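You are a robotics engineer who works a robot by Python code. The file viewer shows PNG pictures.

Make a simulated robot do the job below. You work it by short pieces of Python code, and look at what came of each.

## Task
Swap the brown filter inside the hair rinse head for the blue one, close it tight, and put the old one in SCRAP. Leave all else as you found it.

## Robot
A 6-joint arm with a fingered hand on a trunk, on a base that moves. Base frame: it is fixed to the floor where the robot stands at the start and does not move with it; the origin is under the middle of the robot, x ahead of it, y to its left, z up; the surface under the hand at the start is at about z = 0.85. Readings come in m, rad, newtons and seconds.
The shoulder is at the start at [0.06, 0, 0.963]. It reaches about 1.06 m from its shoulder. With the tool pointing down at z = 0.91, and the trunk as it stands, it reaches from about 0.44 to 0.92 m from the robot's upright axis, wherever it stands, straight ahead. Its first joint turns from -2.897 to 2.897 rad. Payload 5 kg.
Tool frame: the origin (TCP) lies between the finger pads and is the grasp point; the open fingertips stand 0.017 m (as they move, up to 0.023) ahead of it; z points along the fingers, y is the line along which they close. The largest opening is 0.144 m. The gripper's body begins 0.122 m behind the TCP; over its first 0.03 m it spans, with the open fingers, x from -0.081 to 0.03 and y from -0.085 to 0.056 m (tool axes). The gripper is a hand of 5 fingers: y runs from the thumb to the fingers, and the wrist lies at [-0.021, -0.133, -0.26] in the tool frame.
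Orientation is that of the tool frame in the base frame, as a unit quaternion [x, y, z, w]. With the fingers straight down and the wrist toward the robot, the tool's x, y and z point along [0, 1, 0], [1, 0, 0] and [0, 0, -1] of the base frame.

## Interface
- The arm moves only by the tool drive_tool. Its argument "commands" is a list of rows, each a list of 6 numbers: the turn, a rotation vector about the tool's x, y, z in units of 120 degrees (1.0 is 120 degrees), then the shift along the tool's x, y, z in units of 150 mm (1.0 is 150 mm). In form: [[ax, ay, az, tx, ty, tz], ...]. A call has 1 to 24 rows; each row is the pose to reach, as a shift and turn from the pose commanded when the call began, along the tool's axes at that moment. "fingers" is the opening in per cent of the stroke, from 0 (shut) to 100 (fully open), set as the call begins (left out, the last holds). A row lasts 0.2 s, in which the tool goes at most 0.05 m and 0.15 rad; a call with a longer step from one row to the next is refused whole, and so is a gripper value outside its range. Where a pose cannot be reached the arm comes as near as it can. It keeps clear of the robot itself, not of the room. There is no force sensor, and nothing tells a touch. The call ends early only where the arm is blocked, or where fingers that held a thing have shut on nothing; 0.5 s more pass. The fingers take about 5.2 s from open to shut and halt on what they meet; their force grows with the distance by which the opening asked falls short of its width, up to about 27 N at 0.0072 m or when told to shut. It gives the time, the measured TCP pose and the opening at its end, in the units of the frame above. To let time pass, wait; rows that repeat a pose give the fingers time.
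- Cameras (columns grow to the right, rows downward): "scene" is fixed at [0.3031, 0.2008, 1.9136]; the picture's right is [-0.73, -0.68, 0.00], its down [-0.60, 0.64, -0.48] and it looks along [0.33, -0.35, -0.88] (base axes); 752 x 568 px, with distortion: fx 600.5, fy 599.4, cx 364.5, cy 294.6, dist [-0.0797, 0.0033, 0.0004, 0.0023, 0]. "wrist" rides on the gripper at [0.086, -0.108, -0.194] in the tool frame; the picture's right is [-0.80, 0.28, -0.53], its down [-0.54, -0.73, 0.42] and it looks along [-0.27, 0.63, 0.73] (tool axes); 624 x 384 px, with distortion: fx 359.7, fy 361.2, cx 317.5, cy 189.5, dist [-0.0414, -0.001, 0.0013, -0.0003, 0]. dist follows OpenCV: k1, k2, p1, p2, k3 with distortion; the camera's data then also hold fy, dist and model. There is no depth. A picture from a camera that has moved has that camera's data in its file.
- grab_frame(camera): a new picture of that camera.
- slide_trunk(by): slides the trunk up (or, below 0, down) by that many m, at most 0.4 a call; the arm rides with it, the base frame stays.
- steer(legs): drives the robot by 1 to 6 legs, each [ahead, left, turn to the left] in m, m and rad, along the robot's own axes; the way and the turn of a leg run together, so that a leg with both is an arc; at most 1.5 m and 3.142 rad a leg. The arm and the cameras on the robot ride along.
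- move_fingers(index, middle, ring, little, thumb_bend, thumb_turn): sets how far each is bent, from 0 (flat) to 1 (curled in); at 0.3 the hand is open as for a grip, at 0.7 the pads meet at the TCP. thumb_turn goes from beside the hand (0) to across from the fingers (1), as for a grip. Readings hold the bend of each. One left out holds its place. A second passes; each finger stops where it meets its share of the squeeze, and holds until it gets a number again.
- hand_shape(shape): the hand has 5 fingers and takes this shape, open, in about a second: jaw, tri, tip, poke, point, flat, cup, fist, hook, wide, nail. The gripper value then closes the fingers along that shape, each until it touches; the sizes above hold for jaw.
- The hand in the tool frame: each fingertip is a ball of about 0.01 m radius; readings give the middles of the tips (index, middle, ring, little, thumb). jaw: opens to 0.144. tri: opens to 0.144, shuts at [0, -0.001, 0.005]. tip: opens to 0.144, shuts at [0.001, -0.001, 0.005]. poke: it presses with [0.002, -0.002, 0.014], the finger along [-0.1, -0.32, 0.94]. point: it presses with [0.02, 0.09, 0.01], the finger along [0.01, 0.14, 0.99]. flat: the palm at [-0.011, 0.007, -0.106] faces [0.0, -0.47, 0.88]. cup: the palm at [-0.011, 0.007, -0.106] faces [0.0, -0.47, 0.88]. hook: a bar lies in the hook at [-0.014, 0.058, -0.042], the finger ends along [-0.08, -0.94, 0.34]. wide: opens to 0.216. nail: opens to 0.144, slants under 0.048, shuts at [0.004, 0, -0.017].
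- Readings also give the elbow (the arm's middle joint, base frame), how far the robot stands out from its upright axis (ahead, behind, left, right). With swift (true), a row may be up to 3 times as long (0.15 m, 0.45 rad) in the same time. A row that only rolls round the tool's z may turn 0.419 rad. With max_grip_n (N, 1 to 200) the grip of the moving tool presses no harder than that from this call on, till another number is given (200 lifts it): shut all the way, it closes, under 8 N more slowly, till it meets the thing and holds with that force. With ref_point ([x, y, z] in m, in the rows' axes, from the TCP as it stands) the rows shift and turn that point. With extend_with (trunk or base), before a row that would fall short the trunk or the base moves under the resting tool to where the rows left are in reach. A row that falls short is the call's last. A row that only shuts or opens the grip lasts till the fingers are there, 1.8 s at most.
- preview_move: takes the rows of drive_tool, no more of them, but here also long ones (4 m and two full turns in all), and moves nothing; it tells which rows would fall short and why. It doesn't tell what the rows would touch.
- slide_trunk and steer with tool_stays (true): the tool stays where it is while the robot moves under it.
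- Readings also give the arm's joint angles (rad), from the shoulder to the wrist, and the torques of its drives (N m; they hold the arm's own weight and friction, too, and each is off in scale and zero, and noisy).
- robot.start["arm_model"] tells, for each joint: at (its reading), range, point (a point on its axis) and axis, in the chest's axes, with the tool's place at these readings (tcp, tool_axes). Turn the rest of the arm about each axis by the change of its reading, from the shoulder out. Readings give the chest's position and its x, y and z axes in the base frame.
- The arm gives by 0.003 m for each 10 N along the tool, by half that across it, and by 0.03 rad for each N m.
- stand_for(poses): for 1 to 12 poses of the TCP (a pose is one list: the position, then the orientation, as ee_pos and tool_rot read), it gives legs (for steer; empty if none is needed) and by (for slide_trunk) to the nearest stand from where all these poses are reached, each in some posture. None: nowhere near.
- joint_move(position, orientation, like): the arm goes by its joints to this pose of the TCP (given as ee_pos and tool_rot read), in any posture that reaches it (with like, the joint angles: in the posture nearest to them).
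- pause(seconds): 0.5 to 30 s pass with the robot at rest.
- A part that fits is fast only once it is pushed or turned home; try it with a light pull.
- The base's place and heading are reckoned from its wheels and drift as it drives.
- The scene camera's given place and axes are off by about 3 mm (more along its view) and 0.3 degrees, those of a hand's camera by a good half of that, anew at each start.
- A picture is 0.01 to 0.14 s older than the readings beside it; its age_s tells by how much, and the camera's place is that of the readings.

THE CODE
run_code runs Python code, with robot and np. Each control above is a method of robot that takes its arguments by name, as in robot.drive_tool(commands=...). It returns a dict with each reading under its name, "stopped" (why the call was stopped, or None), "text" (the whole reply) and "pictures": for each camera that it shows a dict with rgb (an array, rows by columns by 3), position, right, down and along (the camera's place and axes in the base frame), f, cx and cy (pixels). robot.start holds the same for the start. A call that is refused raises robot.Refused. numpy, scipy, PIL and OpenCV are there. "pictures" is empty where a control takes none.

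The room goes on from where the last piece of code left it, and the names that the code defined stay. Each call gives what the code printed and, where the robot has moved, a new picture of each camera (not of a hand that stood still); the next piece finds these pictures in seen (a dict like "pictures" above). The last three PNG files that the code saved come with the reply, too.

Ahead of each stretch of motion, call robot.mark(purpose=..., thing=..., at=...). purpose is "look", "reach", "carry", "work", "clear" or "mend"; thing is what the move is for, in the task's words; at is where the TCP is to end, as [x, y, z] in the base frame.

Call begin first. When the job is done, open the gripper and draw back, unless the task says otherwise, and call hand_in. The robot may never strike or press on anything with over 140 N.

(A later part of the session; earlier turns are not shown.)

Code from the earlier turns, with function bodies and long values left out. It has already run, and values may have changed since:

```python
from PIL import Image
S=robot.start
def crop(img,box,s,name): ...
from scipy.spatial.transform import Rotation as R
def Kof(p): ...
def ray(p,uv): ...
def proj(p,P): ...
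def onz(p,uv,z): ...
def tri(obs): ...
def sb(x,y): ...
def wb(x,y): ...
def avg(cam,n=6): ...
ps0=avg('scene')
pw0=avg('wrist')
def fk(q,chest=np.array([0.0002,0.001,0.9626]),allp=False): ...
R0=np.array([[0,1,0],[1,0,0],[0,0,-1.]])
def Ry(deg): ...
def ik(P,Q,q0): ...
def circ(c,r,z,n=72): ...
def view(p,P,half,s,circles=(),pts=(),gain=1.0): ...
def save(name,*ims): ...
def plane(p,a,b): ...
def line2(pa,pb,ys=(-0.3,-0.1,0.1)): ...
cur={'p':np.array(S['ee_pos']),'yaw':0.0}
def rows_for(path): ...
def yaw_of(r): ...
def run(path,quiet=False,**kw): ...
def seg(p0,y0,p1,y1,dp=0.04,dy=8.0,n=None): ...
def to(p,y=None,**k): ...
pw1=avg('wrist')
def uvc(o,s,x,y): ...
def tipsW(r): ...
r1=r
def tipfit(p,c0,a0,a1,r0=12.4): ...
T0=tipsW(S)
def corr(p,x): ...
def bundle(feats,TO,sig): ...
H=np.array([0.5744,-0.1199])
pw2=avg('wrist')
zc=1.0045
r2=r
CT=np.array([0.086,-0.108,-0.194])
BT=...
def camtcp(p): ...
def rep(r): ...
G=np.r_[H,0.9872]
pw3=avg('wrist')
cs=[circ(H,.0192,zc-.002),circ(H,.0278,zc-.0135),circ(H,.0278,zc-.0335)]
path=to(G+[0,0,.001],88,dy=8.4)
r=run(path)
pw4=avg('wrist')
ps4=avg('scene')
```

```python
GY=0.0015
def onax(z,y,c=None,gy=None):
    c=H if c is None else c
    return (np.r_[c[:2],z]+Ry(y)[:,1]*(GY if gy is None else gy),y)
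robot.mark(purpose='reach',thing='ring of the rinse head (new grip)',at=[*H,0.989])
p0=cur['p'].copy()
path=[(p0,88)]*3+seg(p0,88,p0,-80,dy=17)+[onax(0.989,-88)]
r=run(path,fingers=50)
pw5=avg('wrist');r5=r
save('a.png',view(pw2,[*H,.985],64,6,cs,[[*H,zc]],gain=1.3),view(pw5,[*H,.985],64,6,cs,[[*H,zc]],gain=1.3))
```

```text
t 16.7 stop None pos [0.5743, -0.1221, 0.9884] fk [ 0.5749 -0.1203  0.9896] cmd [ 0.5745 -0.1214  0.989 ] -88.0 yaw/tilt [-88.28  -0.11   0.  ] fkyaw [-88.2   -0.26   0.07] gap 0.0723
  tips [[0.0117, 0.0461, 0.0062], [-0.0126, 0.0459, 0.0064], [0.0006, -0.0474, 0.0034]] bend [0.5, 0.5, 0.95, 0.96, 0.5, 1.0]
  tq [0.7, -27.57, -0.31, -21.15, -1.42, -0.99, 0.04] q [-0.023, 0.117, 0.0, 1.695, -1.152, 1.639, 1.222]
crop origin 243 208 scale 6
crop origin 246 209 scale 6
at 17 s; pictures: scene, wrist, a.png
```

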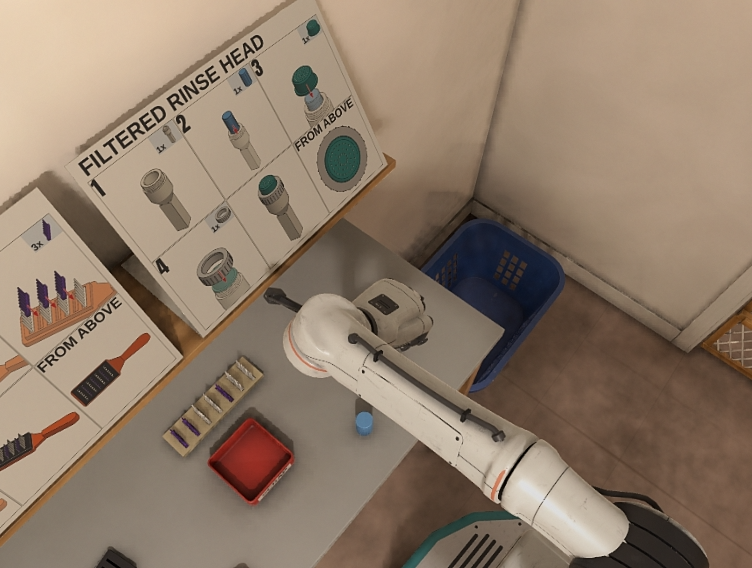

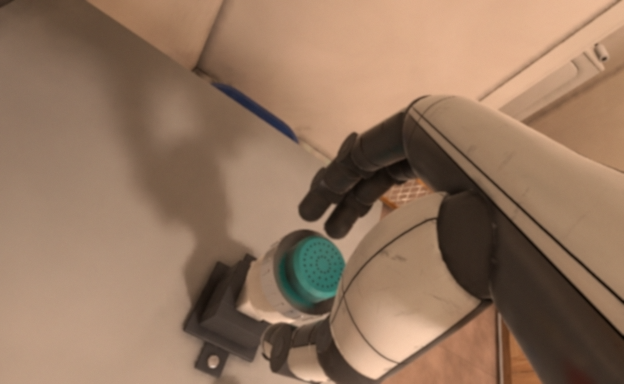

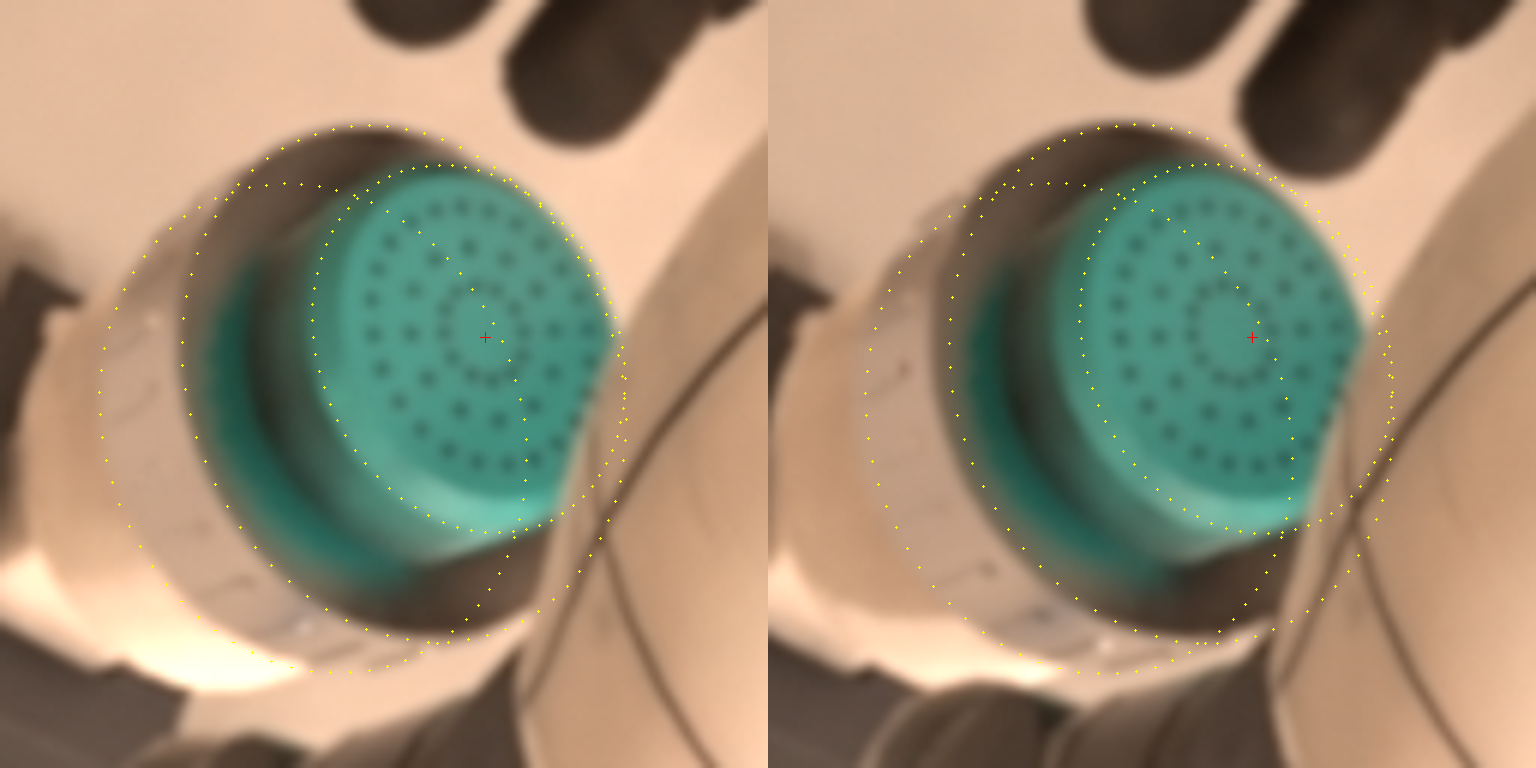

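```python
def stroke(y0,y1,z0,z1,n=21):
    return [onax(z0+(z1-z0)*k/n,y0+(y1-y0)*k/n) for k in range(1,n+1)]
def here(): return [(cur['p'].copy(),cur['yaw'])]
robot.mark(purpose='work',thing='ring of the rinse head (unscrew)',at=[*H,0.994])
r=run(here(),fingers=0)
pw6a=avg('wrist',3)
r=run(stroke(-88,88,.989,.9905)+[onax(.9945,88)])
pw6=avg('wrist');ps6=avg('scene');r6=r
def fix(p,box,s,gain=1.0):
    im=Image.fromarray(np.clip(np.asarray(p['rgb'])*gain,0,255).astype(np.uint8)).crop(box);return np.array(im.resize((im.width*s,im.height*s),Image.BICUBIC))
WB=(210,210,360,360)
save('a.png',fix(pw4,WB,5,1.1),fix(pw6,WB,5,1.1))
save('b.png',view(ps4,[*H,.98],40,9,gain=1.4),view(ps6,[*H,.98],40,9,gain=1.4))
```

```text
t 18.4 stop None pos [0.5738, -0.1217, 0.9881] fk [ 0.5739 -0.1202  0.989 ] cmd [ 0.5745 -0.1214  0.989 ] -88.0 yaw/tilt [-88.05   0.    -0.  ] fkyaw [-88.12  -0.02   0.1 ] gap 0.0442
  tips [[0.0131, 0.0318, 0.0061], [-0.0119, 0.0304, 0.0051], [-0.0002, -0.0373, 0.0039]] bend [0.58, 0.58, 0.98, 0.99, 0.56, 1.0]
  tq [0.45, -28.51, -0.43, -21.4, -1.5, -1.01, 0.01] q [-0.023, 0.117, 0.0, 1.696, -1.152, 1.641, 1.218]
t 23.3 stop None pos [0.5732, -0.1189, 0.993] fk [ 0.5739 -0.1188  0.9938] cmd [ 0.5745 -0.1184  0.9945] 88.0 yaw/tilt [88.28 -0.23  0.11] fkyaw [88.1  -0.28  0.08] gap 0.0443
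  tips [[0.0131, 0.0318, 0.0061], [-0.0138, 0.0311, 0.0044], [-0.0002, -0.0373, 0.0039]] bend [0.58, 0.58, 1.0, 1.0, 0.56, 1.0]
  tq [0.58, -35.99, 0.13, -21.59, 1.41, 2.55, 0.07] q [0.447, 0.403, 0.0, 1.309, -0.122, 2.094, -2.705]
crop origin 336 301 scale 9
crop origin 336 301 scale 9
at 23 s; pictures: scene, wrist, a.png, b.png
```

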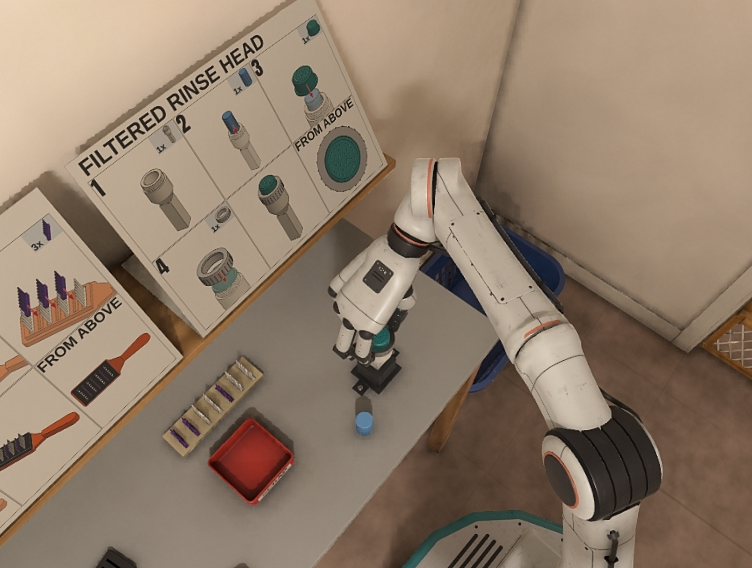

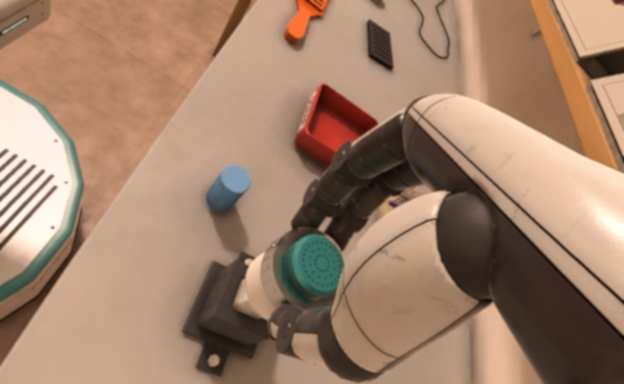

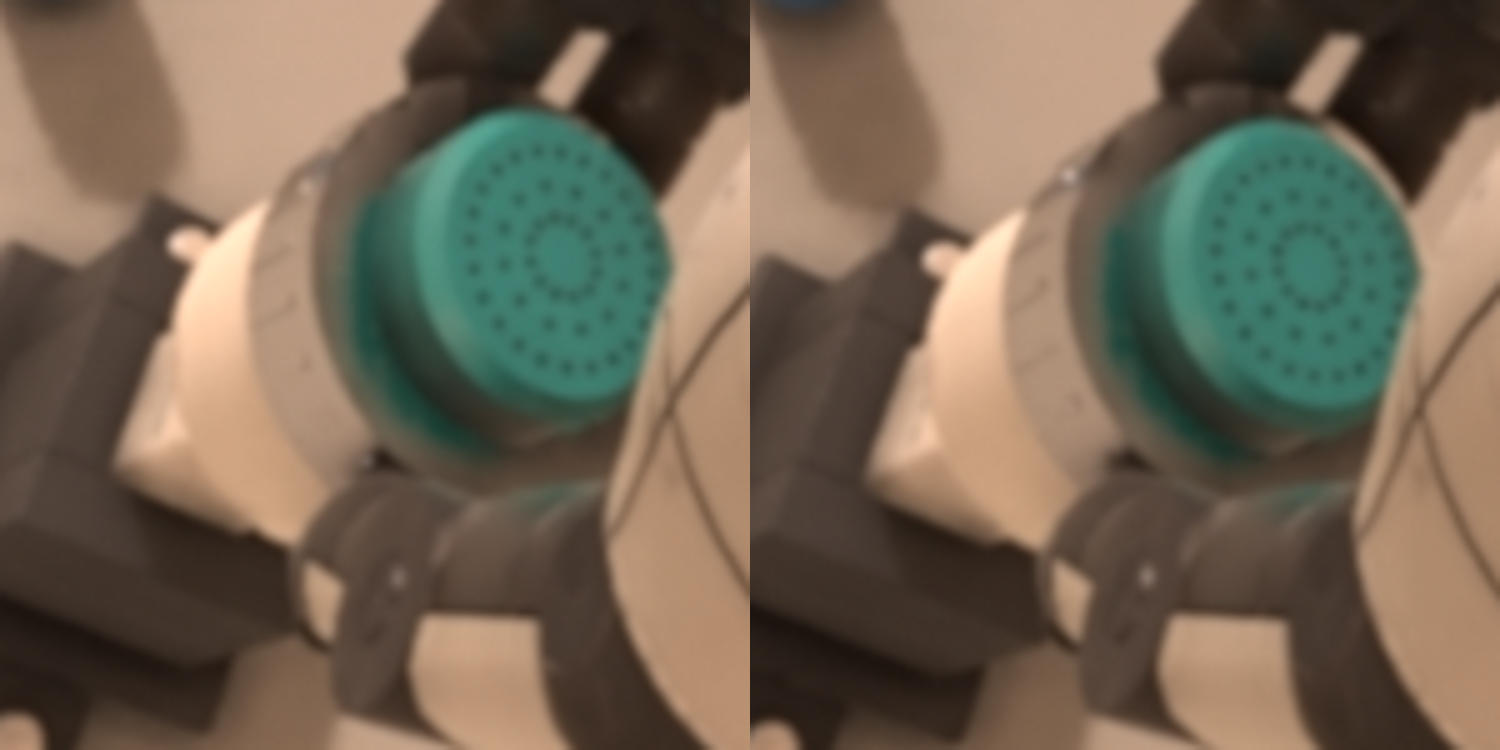

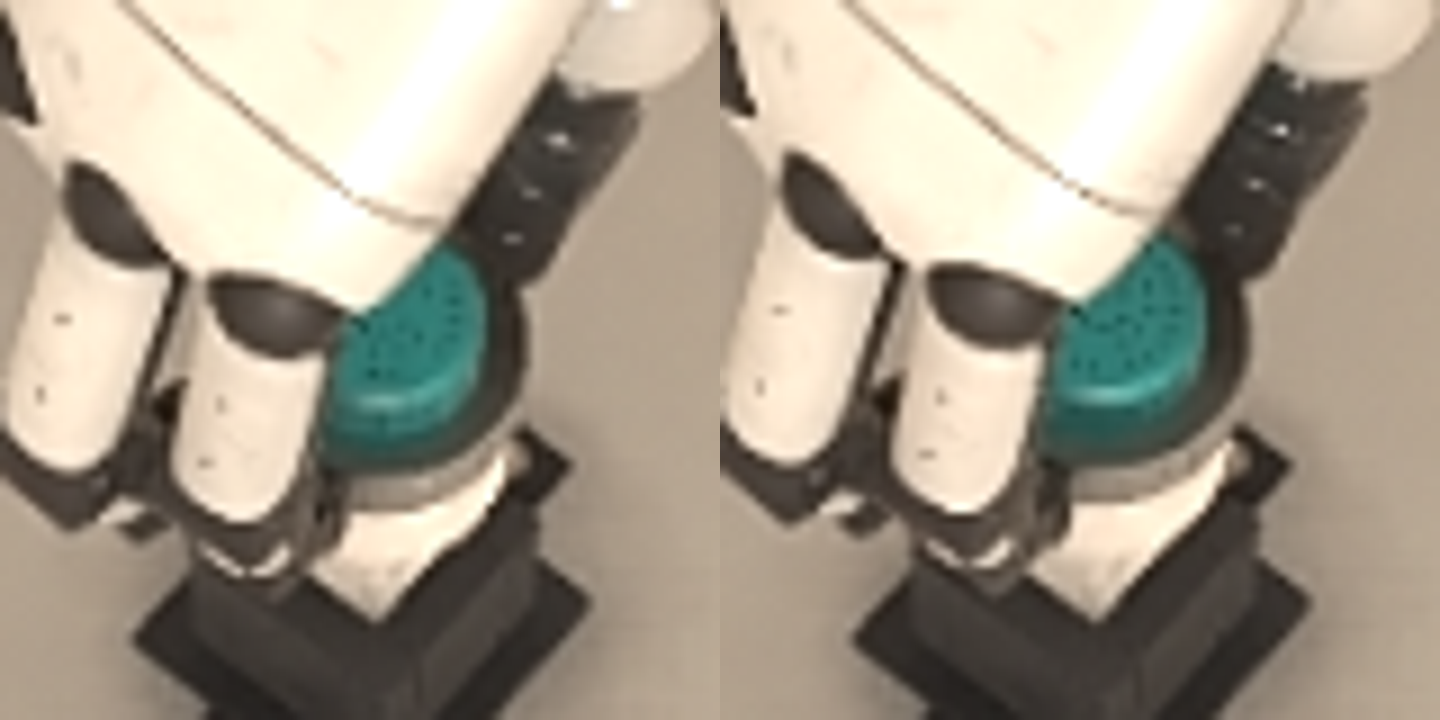

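```python
def regrip(z,y0=88,y1=-88,op=48):
    p0=cur['p'].copy();pc=np.r_[H,z];s=np.sign(y1-y0)
    path=[(p0,y0),(pc,y0+8*s)]+seg(pc,y0+8*s,pc,y1-8*s,dy=18)+[onax(z,y1)]
    return run(path,fingers=op)
r=run([onax(.9905,88)],quiet=True)
robot.mark(purpose='reach',thing='ring of the rinse head (new grip)',at=[*H,0.9905])
r=regrip(.9905)
pw7=avg('wrist')
robot.mark(purpose='work',thing='ring of the rinse head (unscrew)',at=[*H,0.996])
r=run(here(),fingers=0)
r=run(stroke(-88,88,.9905,.992)+[onax(.996,88)])
pw8=avg('wrist');ps8=avg('scene');r8=r
save('a.png',fix(pw6,WB,5,1.1),fix(pw8,WB,5,1.1))
save('b.png',fix(pw5,WB,5,1.3),fix(pw7,WB,5,1.3))
```

```text
t 28.2 stop None pos [0.5748, -0.1221, 0.9908] fk [ 0.5741 -0.1205  0.9919] cmd [ 0.5745 -0.1214  0.9905] -88.0 yaw/tilt [-88.4   -0.46   0.01] fkyaw [-88.15  -0.56   0.05] gap 0.0689
  tips [[0.0126, 0.0451, 0.0059], [-0.0124, 0.0459, 0.0056], [0.0005, -0.0453, 0.0046]] bend [0.5, 0.51, 0.95, 0.96, 0.51, 1.0]
  tq [0.94, -26.26, -0.5, -21.23, -1.5, -1.2, 0.09] q [-0.023, 0.11, 0.0, 1.698, -1.152, 1.637, 1.223]
t 29.9 stop None pos [0.5738, -0.1215, 0.9894] fk [ 0.5743 -0.1211  0.9902] cmd [ 0.5745 -0.1214  0.9905] -88.0 yaw/tilt [-88.17   0.12   0.11] fkyaw [-88.06  -0.     0.12] gap 0.0439
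  tips [[0.0128, 0.0307, 0.0063], [-0.012, 0.031, 0.0053], [0.0005, -0.0365, 0.0042]] bend [0.58, 0.58, 0.99, 1.0, 0.56, 1.0]
  tq [0.3, -28.34, -0.21, -21.17, -1.51, -1.32, 0.09] q [-0.021, 0.117, 0.0, 1.693, -1.152, 1.642, 1.213]
t 34.7 stop None pos [0.5739, -0.118, 0.9959] fk [ 0.5739 -0.1186  0.9958] cmd [ 0.5745 -0.1184  0.996 ] 88.0 yaw/tilt [87.82  0.11  0.12] fkyaw [87.81  0.02  0.17] gap 0.0433
  tips [[0.0128, 0.0307, 0.0063], [-0.012, 0.031, 0.0053], [0.0007, -0.0362, 0.0046]] bend [0.58, 0.59, 1.0, 1.0, 0.56, 1.0]
  tq [0.25, -35.64, -0.81, -21.21, 1.42, 2.63, 0.11] q [0.447, 0.405, 0.0, 1.302, -0.126, 2.103, -2.7]
at 35 s; pictures: scene, wrist, a.png, b.png
```

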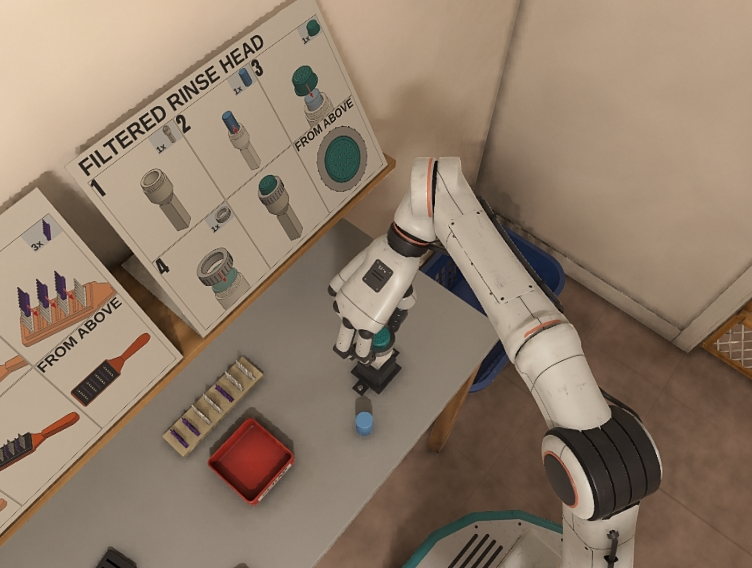

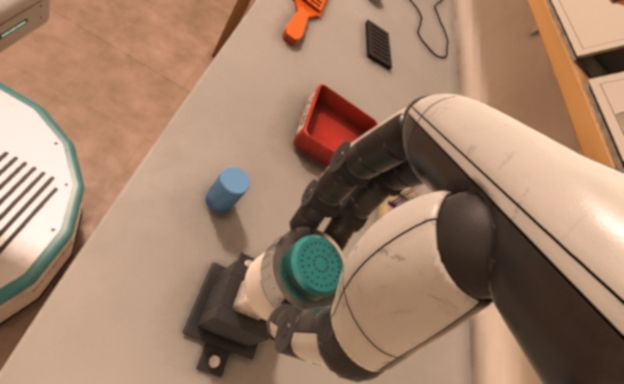

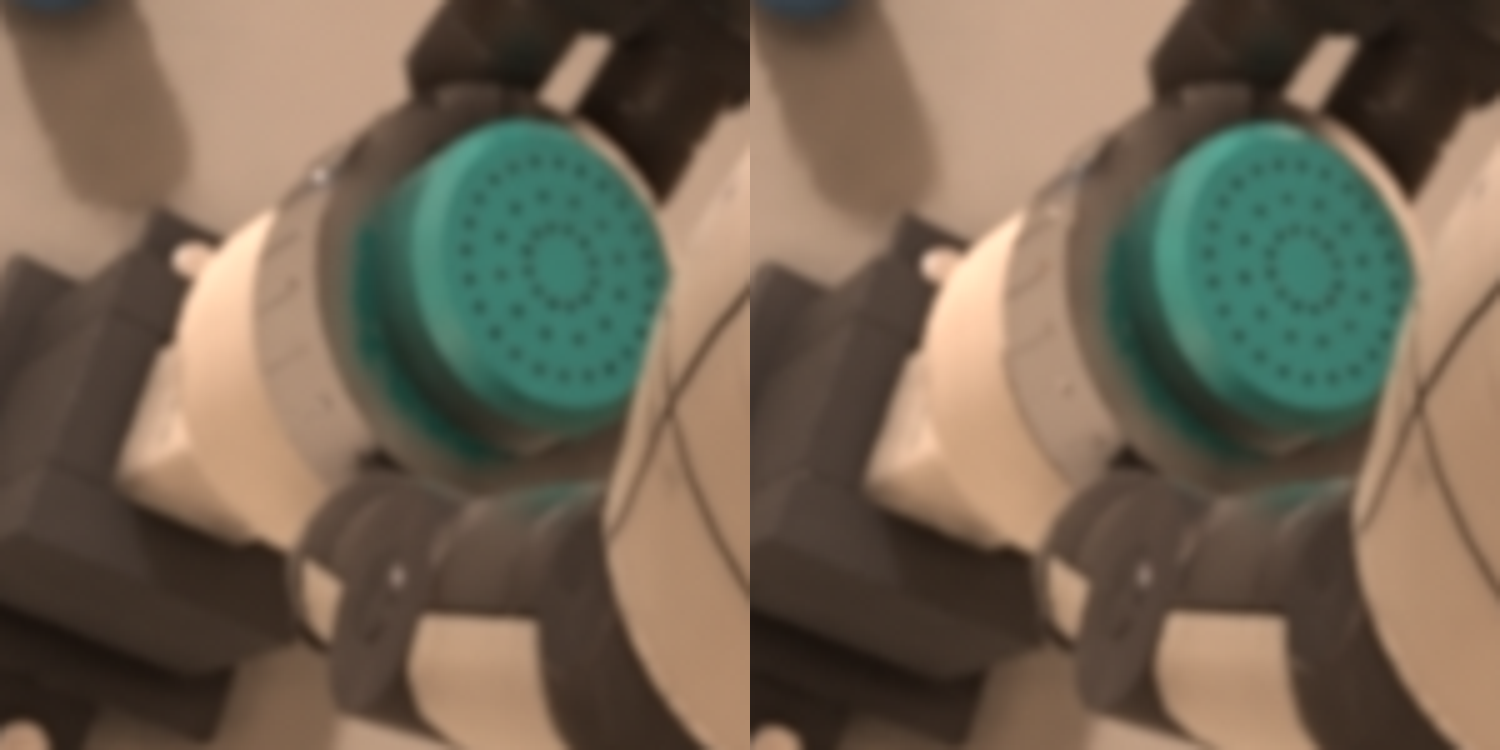

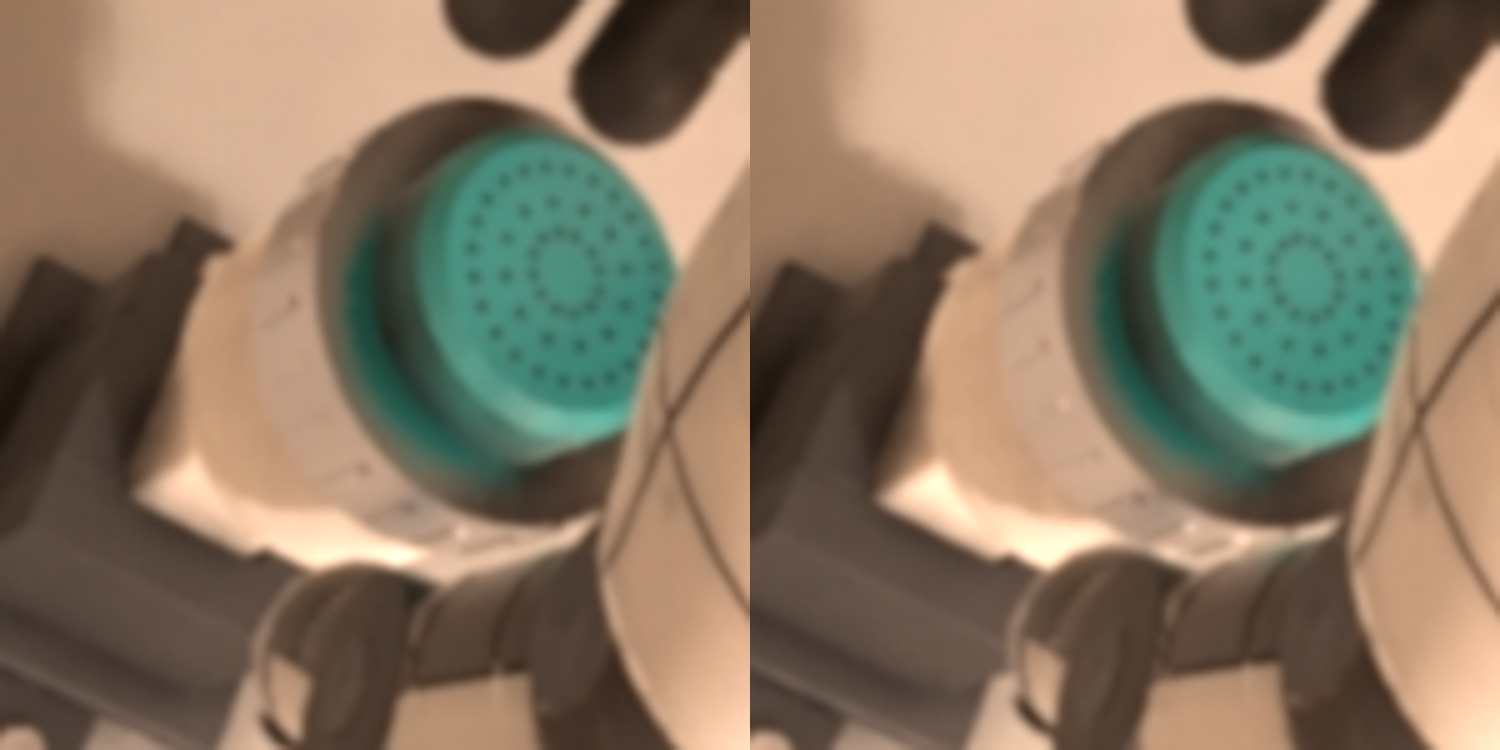

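```python
r=run([onax(.992,88)],quiet=True)
robot.mark(purpose='reach',thing='ring of the rinse head (new grip)',at=[*H,0.992])
r=regrip(.992)
pw9=avg('wrist')
robot.mark(purpose='work',thing='ring of the rinse head (unscrew)',at=[*H,0.9975])
r=run(here(),fingers=0)
pw10a=avg('wrist',3)
r=run(stroke(-88,88,.992,.9935)+[onax(.9975,88)])
pw10=avg('wrist');ps10=avg('scene');r10=r
save('a.png',fix(pw8,WB,5,1.1),fix(pw10,WB,5,1.1))
save('b.png',fix(pw7,WB,5,1.3),fix(pw9,WB,5,1.3))
```

```text
t 39.5 stop None pos [0.5737, -0.1214, 0.992] fk [ 0.5748 -0.1211  0.9931] cmd [ 0.5745 -0.1214  0.992 ] -88.0 yaw/tilt [-88.05  -0.11   0.12] fkyaw [-88.06  -0.35   0.12] gap 0.0689
  tips [[0.0114, 0.045, 0.0058], [-0.0113, 0.0456, 0.0069], [-0.0006, -0.0463, 0.0044]] bend [0.5, 0.51, 0.95, 0.96, 0.52, 1.0]
  tq [-0.03, -27.18, -0.61, -21.29, -1.39, -1.0, 0.09] q [-0.021, 0.113, 0.0, 1.691, -1.152, 1.642, 1.213]
t 41.2 stop None pos [0.574, -0.1213, 0.9896] fk [ 0.5745 -0.1205  0.9917] cmd [ 0.5745 -0.1214  0.992 ] -88.0 yaw/tilt [-87.94   0.     0.11] fkyaw [-87.86  -0.06   0.23] gap 0.0444
  tips [[0.0132, 0.0311, 0.0053], [-0.0127, 0.0322, 0.005], [-0.0002, -0.0359, 0.0034]] bend [0.58, 0.58, 0.99, 1.0, 0.57, 1.0]
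  tq [1.1, -28.61, -0.4, -22.07, -1.62, -1.34, 0.01] q [-0.021, 0.115, 0.0, 1.691, -1.15, 1.642, 1.208]
t 45.9 stop None pos [0.5745, -0.1182, 0.9958] fk [ 0.5744 -0.118   0.9977] cmd [ 0.5745 -0.1184  0.9975] 88.0 yaw/tilt [88.05 -0.23 -0.12] fkyaw [88.13 -0.39 -0.03] gap 0.0443
  tips [[0.013, 0.032, 0.006], [-0.0127, 0.0322, 0.005], [-0.0002, -0.0359, 0.0034]] bend [0.58, 0.58, 1.0, 1.0, 0.57, 1.0]
  tq [0.32, -35.64, -0.26, -20.98, 1.43, 2.53, 0.07] q [0.445, 0.401, 0.0, 1.302, -0.126, 2.101, -2.704]
at 46 s; pictures: scene, wrist, a.png, b.png
```

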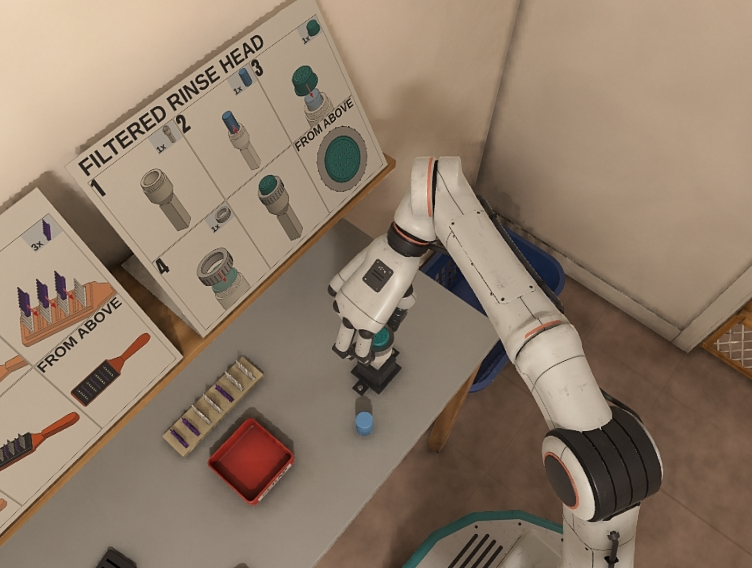

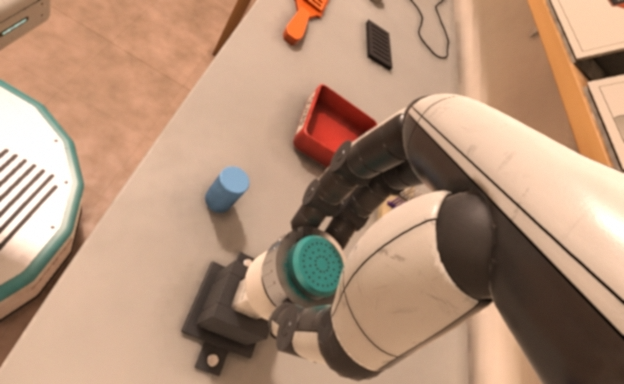

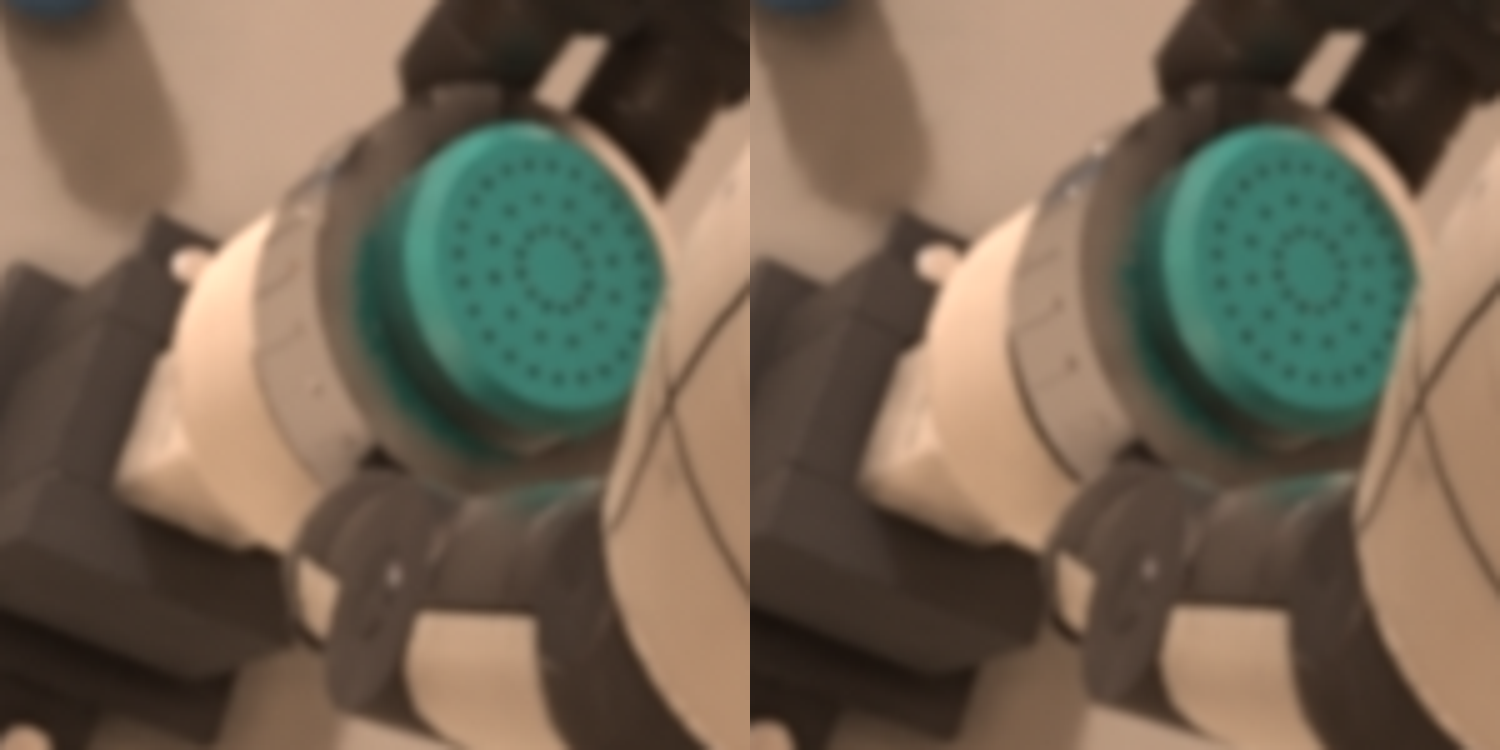

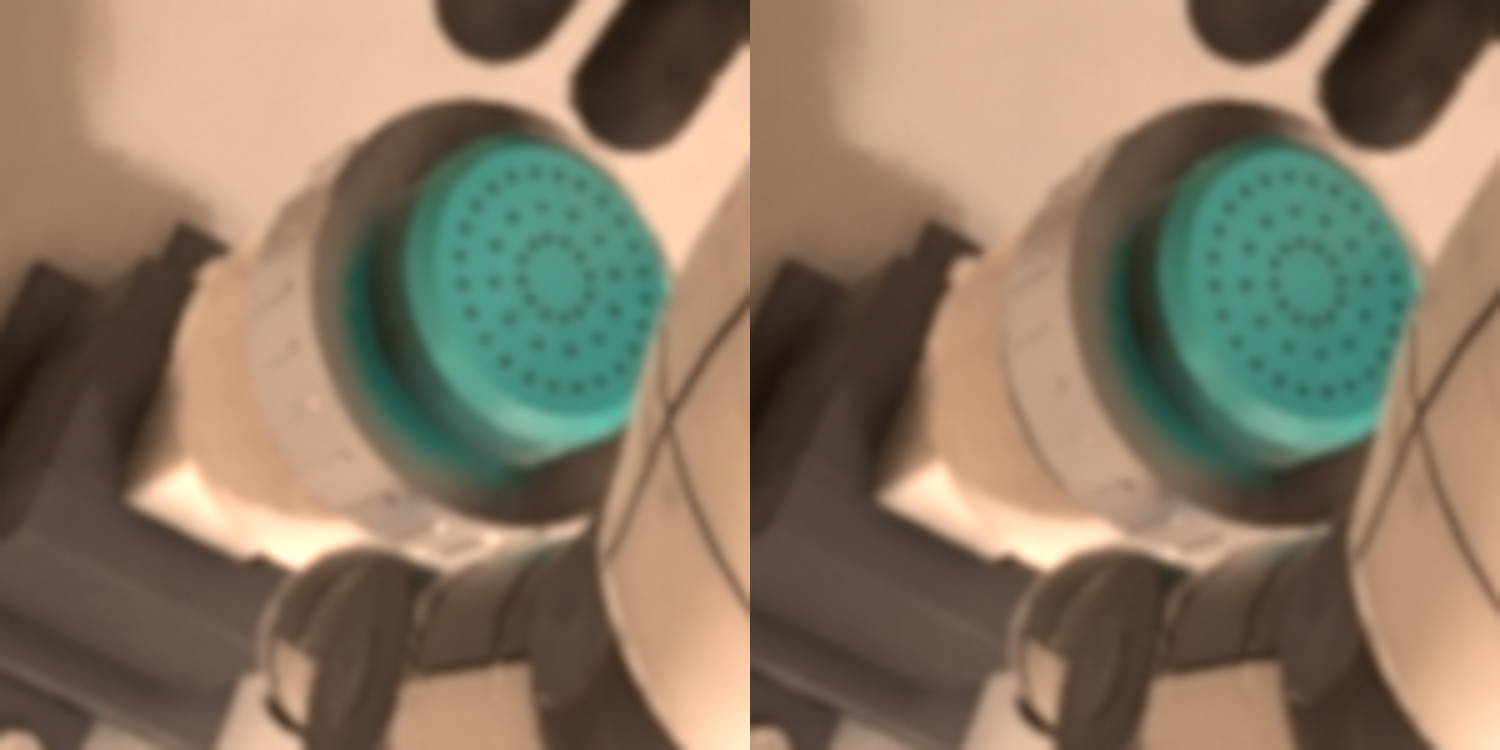

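```python
r=run([onax(.994,88)],quiet=True)
robot.mark(purpose='reach',thing='ring of the rinse head (new grip)',at=[*H,0.995])
r=regrip(.995)
pw11=avg('wrist')
robot.mark(purpose='work',thing='ring of the rinse head (unscrew)',at=[*H,1.001])
r=run(here(),fingers=0)
pw12a=avg('wrist',3)
r=run(stroke(-88,88,.995,.997)+[onax(1.001,88)])
pw12=avg('wrist');ps12=avg('scene');r12=r
save('a.png',fix(pw10,WB,5,1.1),fix(pw12,WB,5,1.1))
save('b.png',fix(pw9,WB,5,1.3),fix(pw11,WB,5,1.3))
```

```text
t 50.8 stop None pos [0.5738, -0.1216, 0.9949] fk [ 0.5744 -0.1213  0.9965] cmd [ 0.5745 -0.1214  0.995 ] -88.0 yaw/tilt [-88.05  -0.46   0.01] fkyaw [-88.14  -0.6    0.08] gap 0.0686
  tips [[0.0133, 0.0449, 0.0064], [-0.0138, 0.0445, 0.0065], [-0.0001, -0.0458, 0.0049]] bend [0.51, 0.51, 0.95, 0.96, 0.51, 1.0]
  tq [0.19, -27.04, 0.03, -21.13, -1.47, -1.11, 0.01] q [-0.021, 0.108, 0.0, 1.689, -1.154, 1.646, 1.211]
t 52.5 stop None pos [0.5748, -0.1216, 0.9947] fk [ 0.574  -0.1201  0.9953] cmd [ 0.5745 -0.1214  0.995 ] -88.0 yaw/tilt [-87.94  -0.34   0.12] fkyaw [-87.9   -0.27   0.11] gap 0.0436
  tips [[0.0124, 0.0291, 0.0058], [-0.0119, 0.0312, 0.0047], [0.0, -0.0383, 0.0035]] bend [0.59, 0.59, 0.98, 1.0, 0.56, 1.0]
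  tq [0.81, -26.38, 0.01, -21.03, -1.32, -0.9, -0.03] q [-0.023, 0.11, 0.0, 1.689, -1.154, 1.648, 1.206]
t 57.9 stop None pos [0.5745, -0.1188, 1.0014] fk [ 0.5732 -0.1178  1.0013] cmd [ 0.5745 -0.1184  1.001 ] 88.0 yaw/tilt [87.82  0.   -0.11] fkyaw [87.79  0.03 -0.03] gap 0.0433
  tips [[0.0124, 0.0291, 0.0058], [-0.0126, 0.0311, 0.0059], [0.0011, -0.0383, 0.0039]] bend [0.59, 0.59, 1.0, 1.0, 0.55, 1.0]
  tq [0.29, -35.13, -0.55, -18.85, 1.6, 2.56, 0.07] q [0.445, 0.4, 0.0, 1.295, -0.134, 2.114, -2.698]
at 58 s; pictures: scene, wrist, a.png, b.png
```

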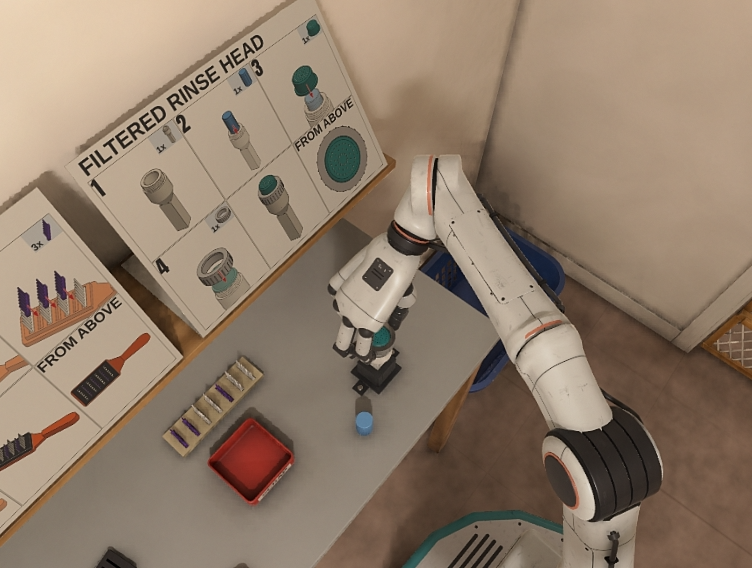

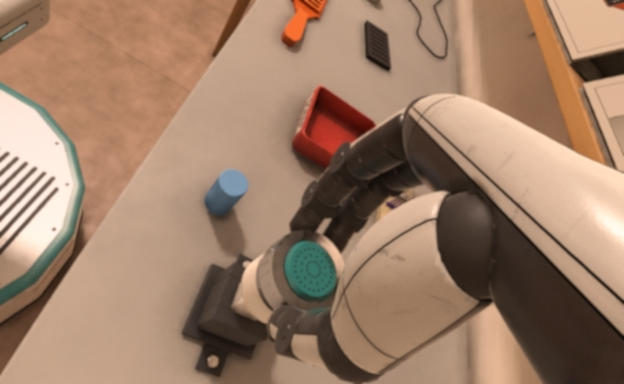

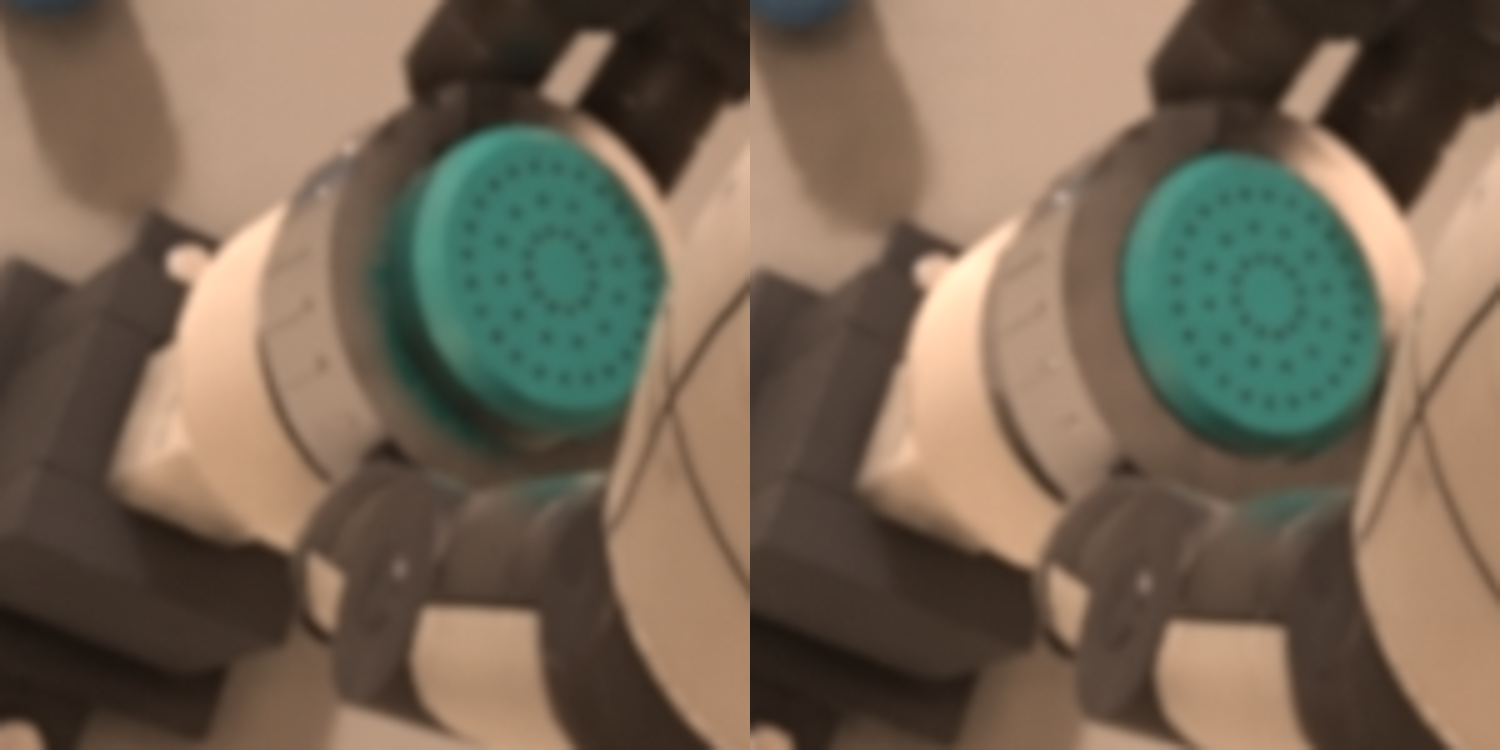

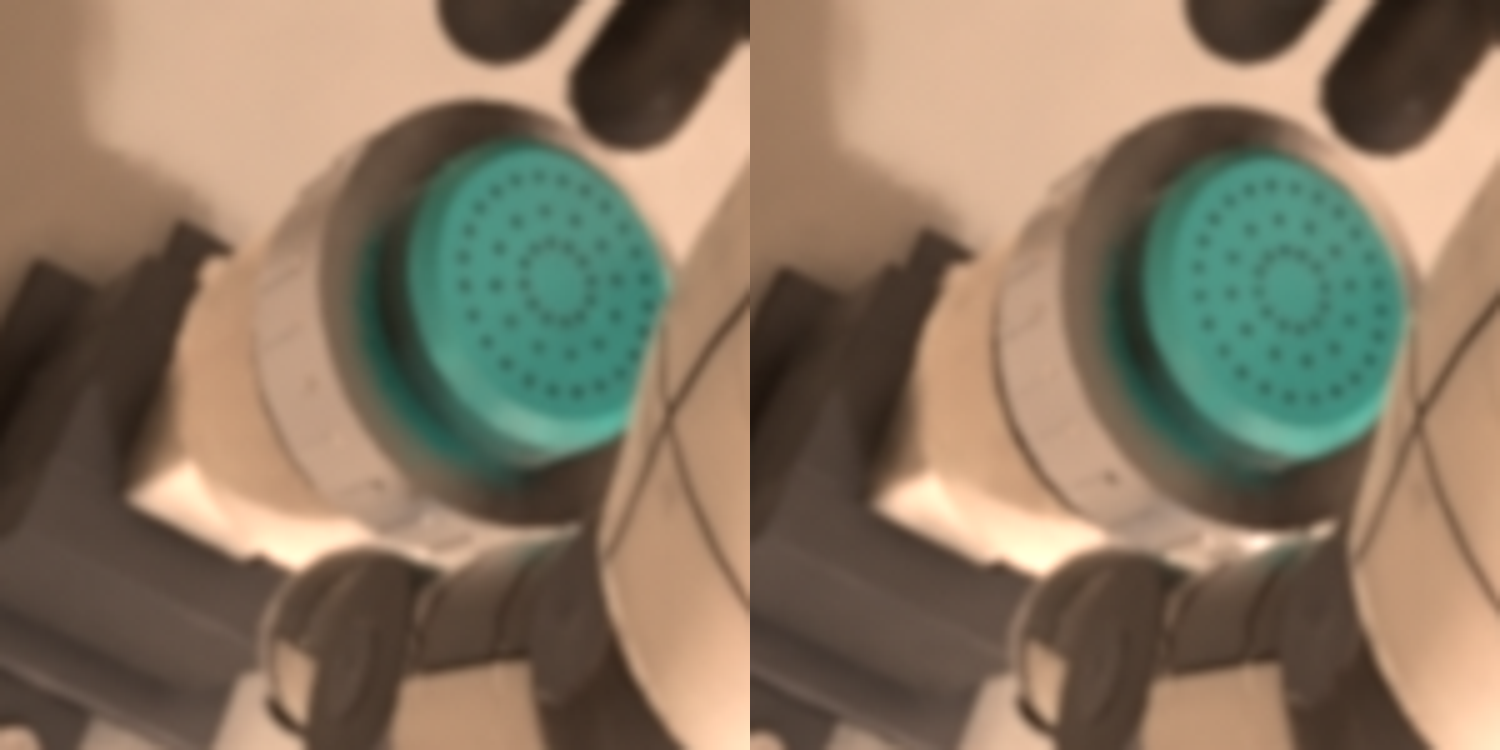

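```python
RP=np.array([0.62,-0.26])
robot.mark(purpose='carry',thing='ring of the rinse head',at=[*RP,0.867])
r=run([onax(z,88) for z in(1.005,1.010,1.016,1.024,1.034,1.045)])
pw13=avg('wrist');ps13=avg('scene');r13=r
save('a.png',fix(pw13,(190,200,370,380),5,1.1),view(ps13,[*H,.98],45,8,gain=1.4))
print(onz(ps0,(504,330),.85))
```

```text
t 59.6 stop None pos [0.5735, -0.1201, 1.0439] fk [ 0.5732 -0.1182  1.0454] cmd [ 0.5745 -0.1184  1.045 ] 88.0 yaw/tilt [87.82  0.   -0.11] fkyaw [87.78 -0.03 -0.1 ] gap 0.0428
  tips [[0.0124, 0.0291, 0.0058], [-0.013, 0.0297, 0.0049], [0.0021, -0.0383, 0.0038]] bend [0.59, 0.59, 1.0, 1.0, 0.55, 1.0]
  tq [0.31, -34.84, -0.59, -20.32, 1.53, 2.89, 0.04] q [0.445, 0.403, 0.0, 1.183, -0.211, 2.257, -2.724]
crop origin 331 296 scale 8
[ 0.4435 -0.3531  0.85  ]
at 60 s; pictures: scene, wrist, a.png
```

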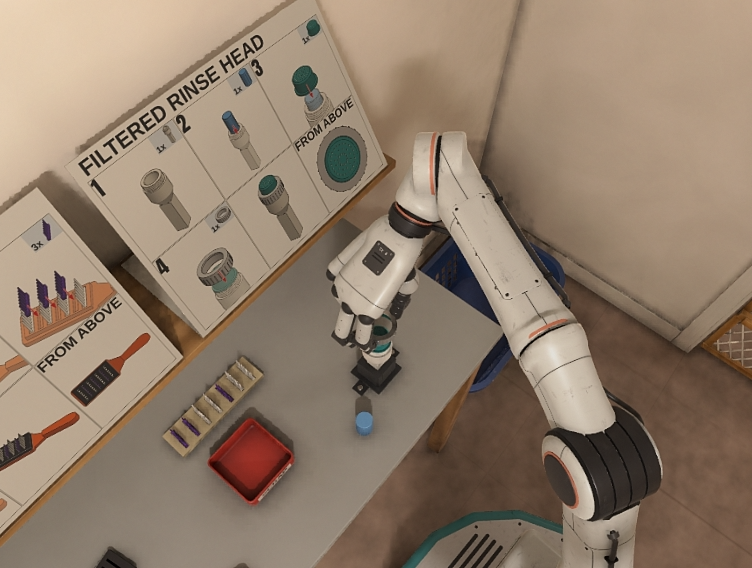

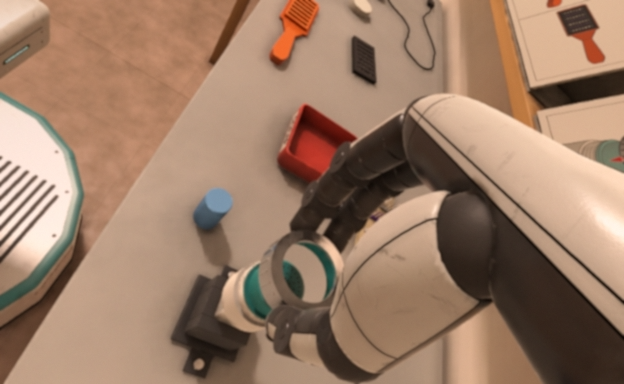

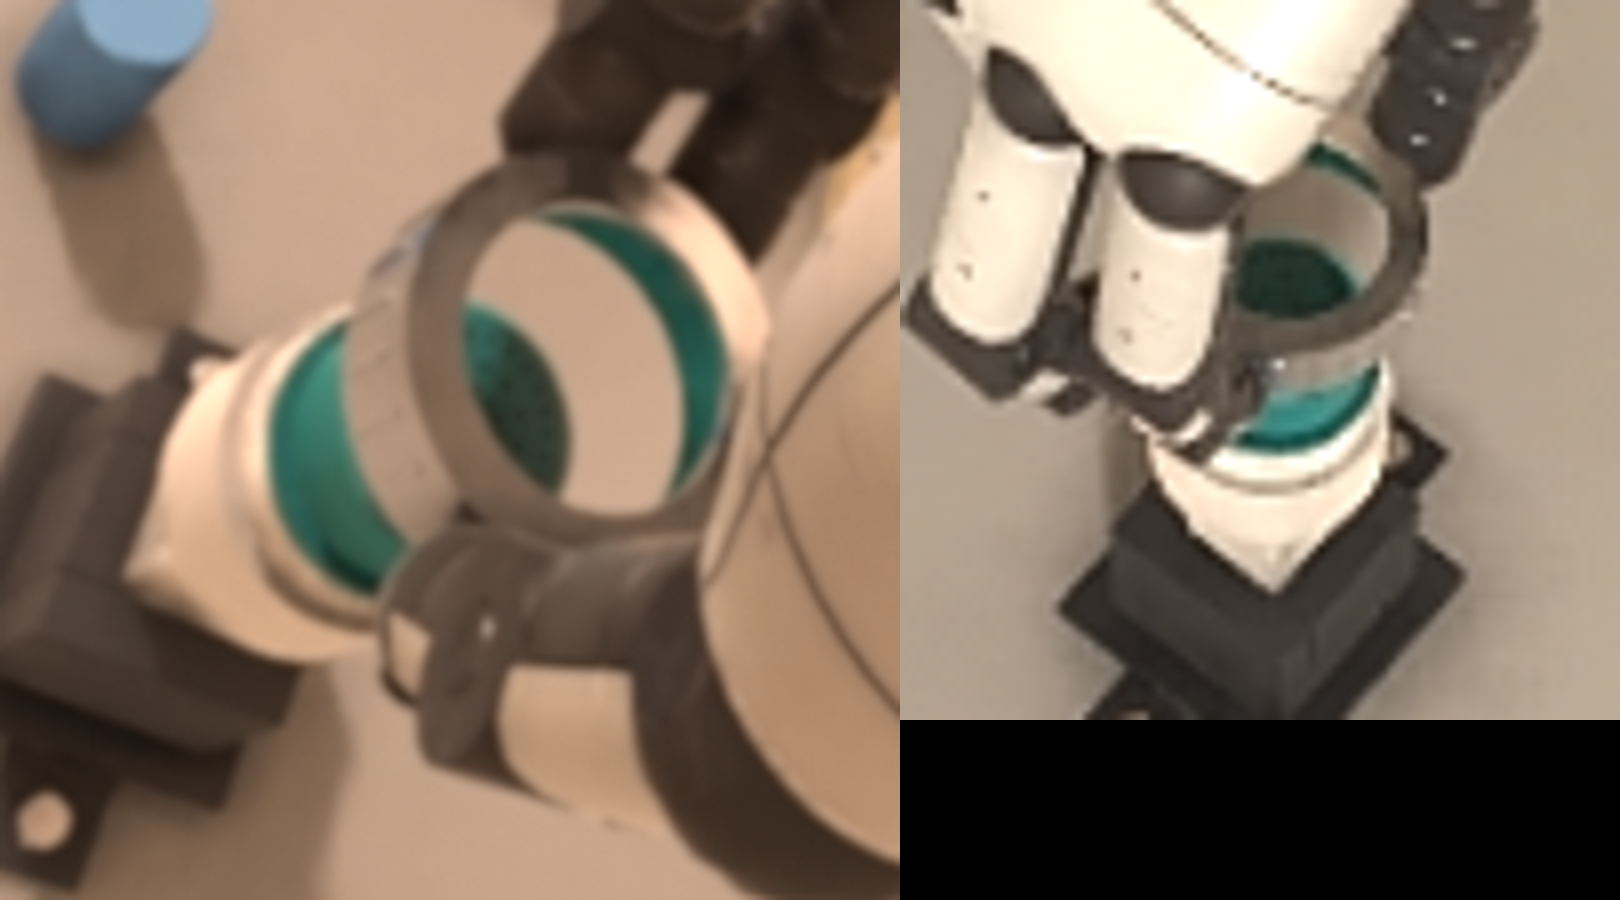

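```python
B0=np.array([0.5145,-0.0245,0.898])
csb=[circ(B0,.0148,B0[2]),circ(B0,.0148,.85)]
save('a.png',view(pw0,B0-[0,0,.02],32,8,csb,[B0]),view(pw4,B0-[0,0,.02],32,8,csb,[B0]),view(pw13,B0-[0,0,.02],32,8,csb,[B0]))
save('b.png',fix(pw4,(170,245,280,384),6,1.3),fix(pw2,(170,245,280,384),6,1.6))
```

```text
crop origin 98 240 scale 8
crop origin 195 150 scale 8
crop origin 180 175 scale 8
at 60 s; pictures: a.png, b.png
```

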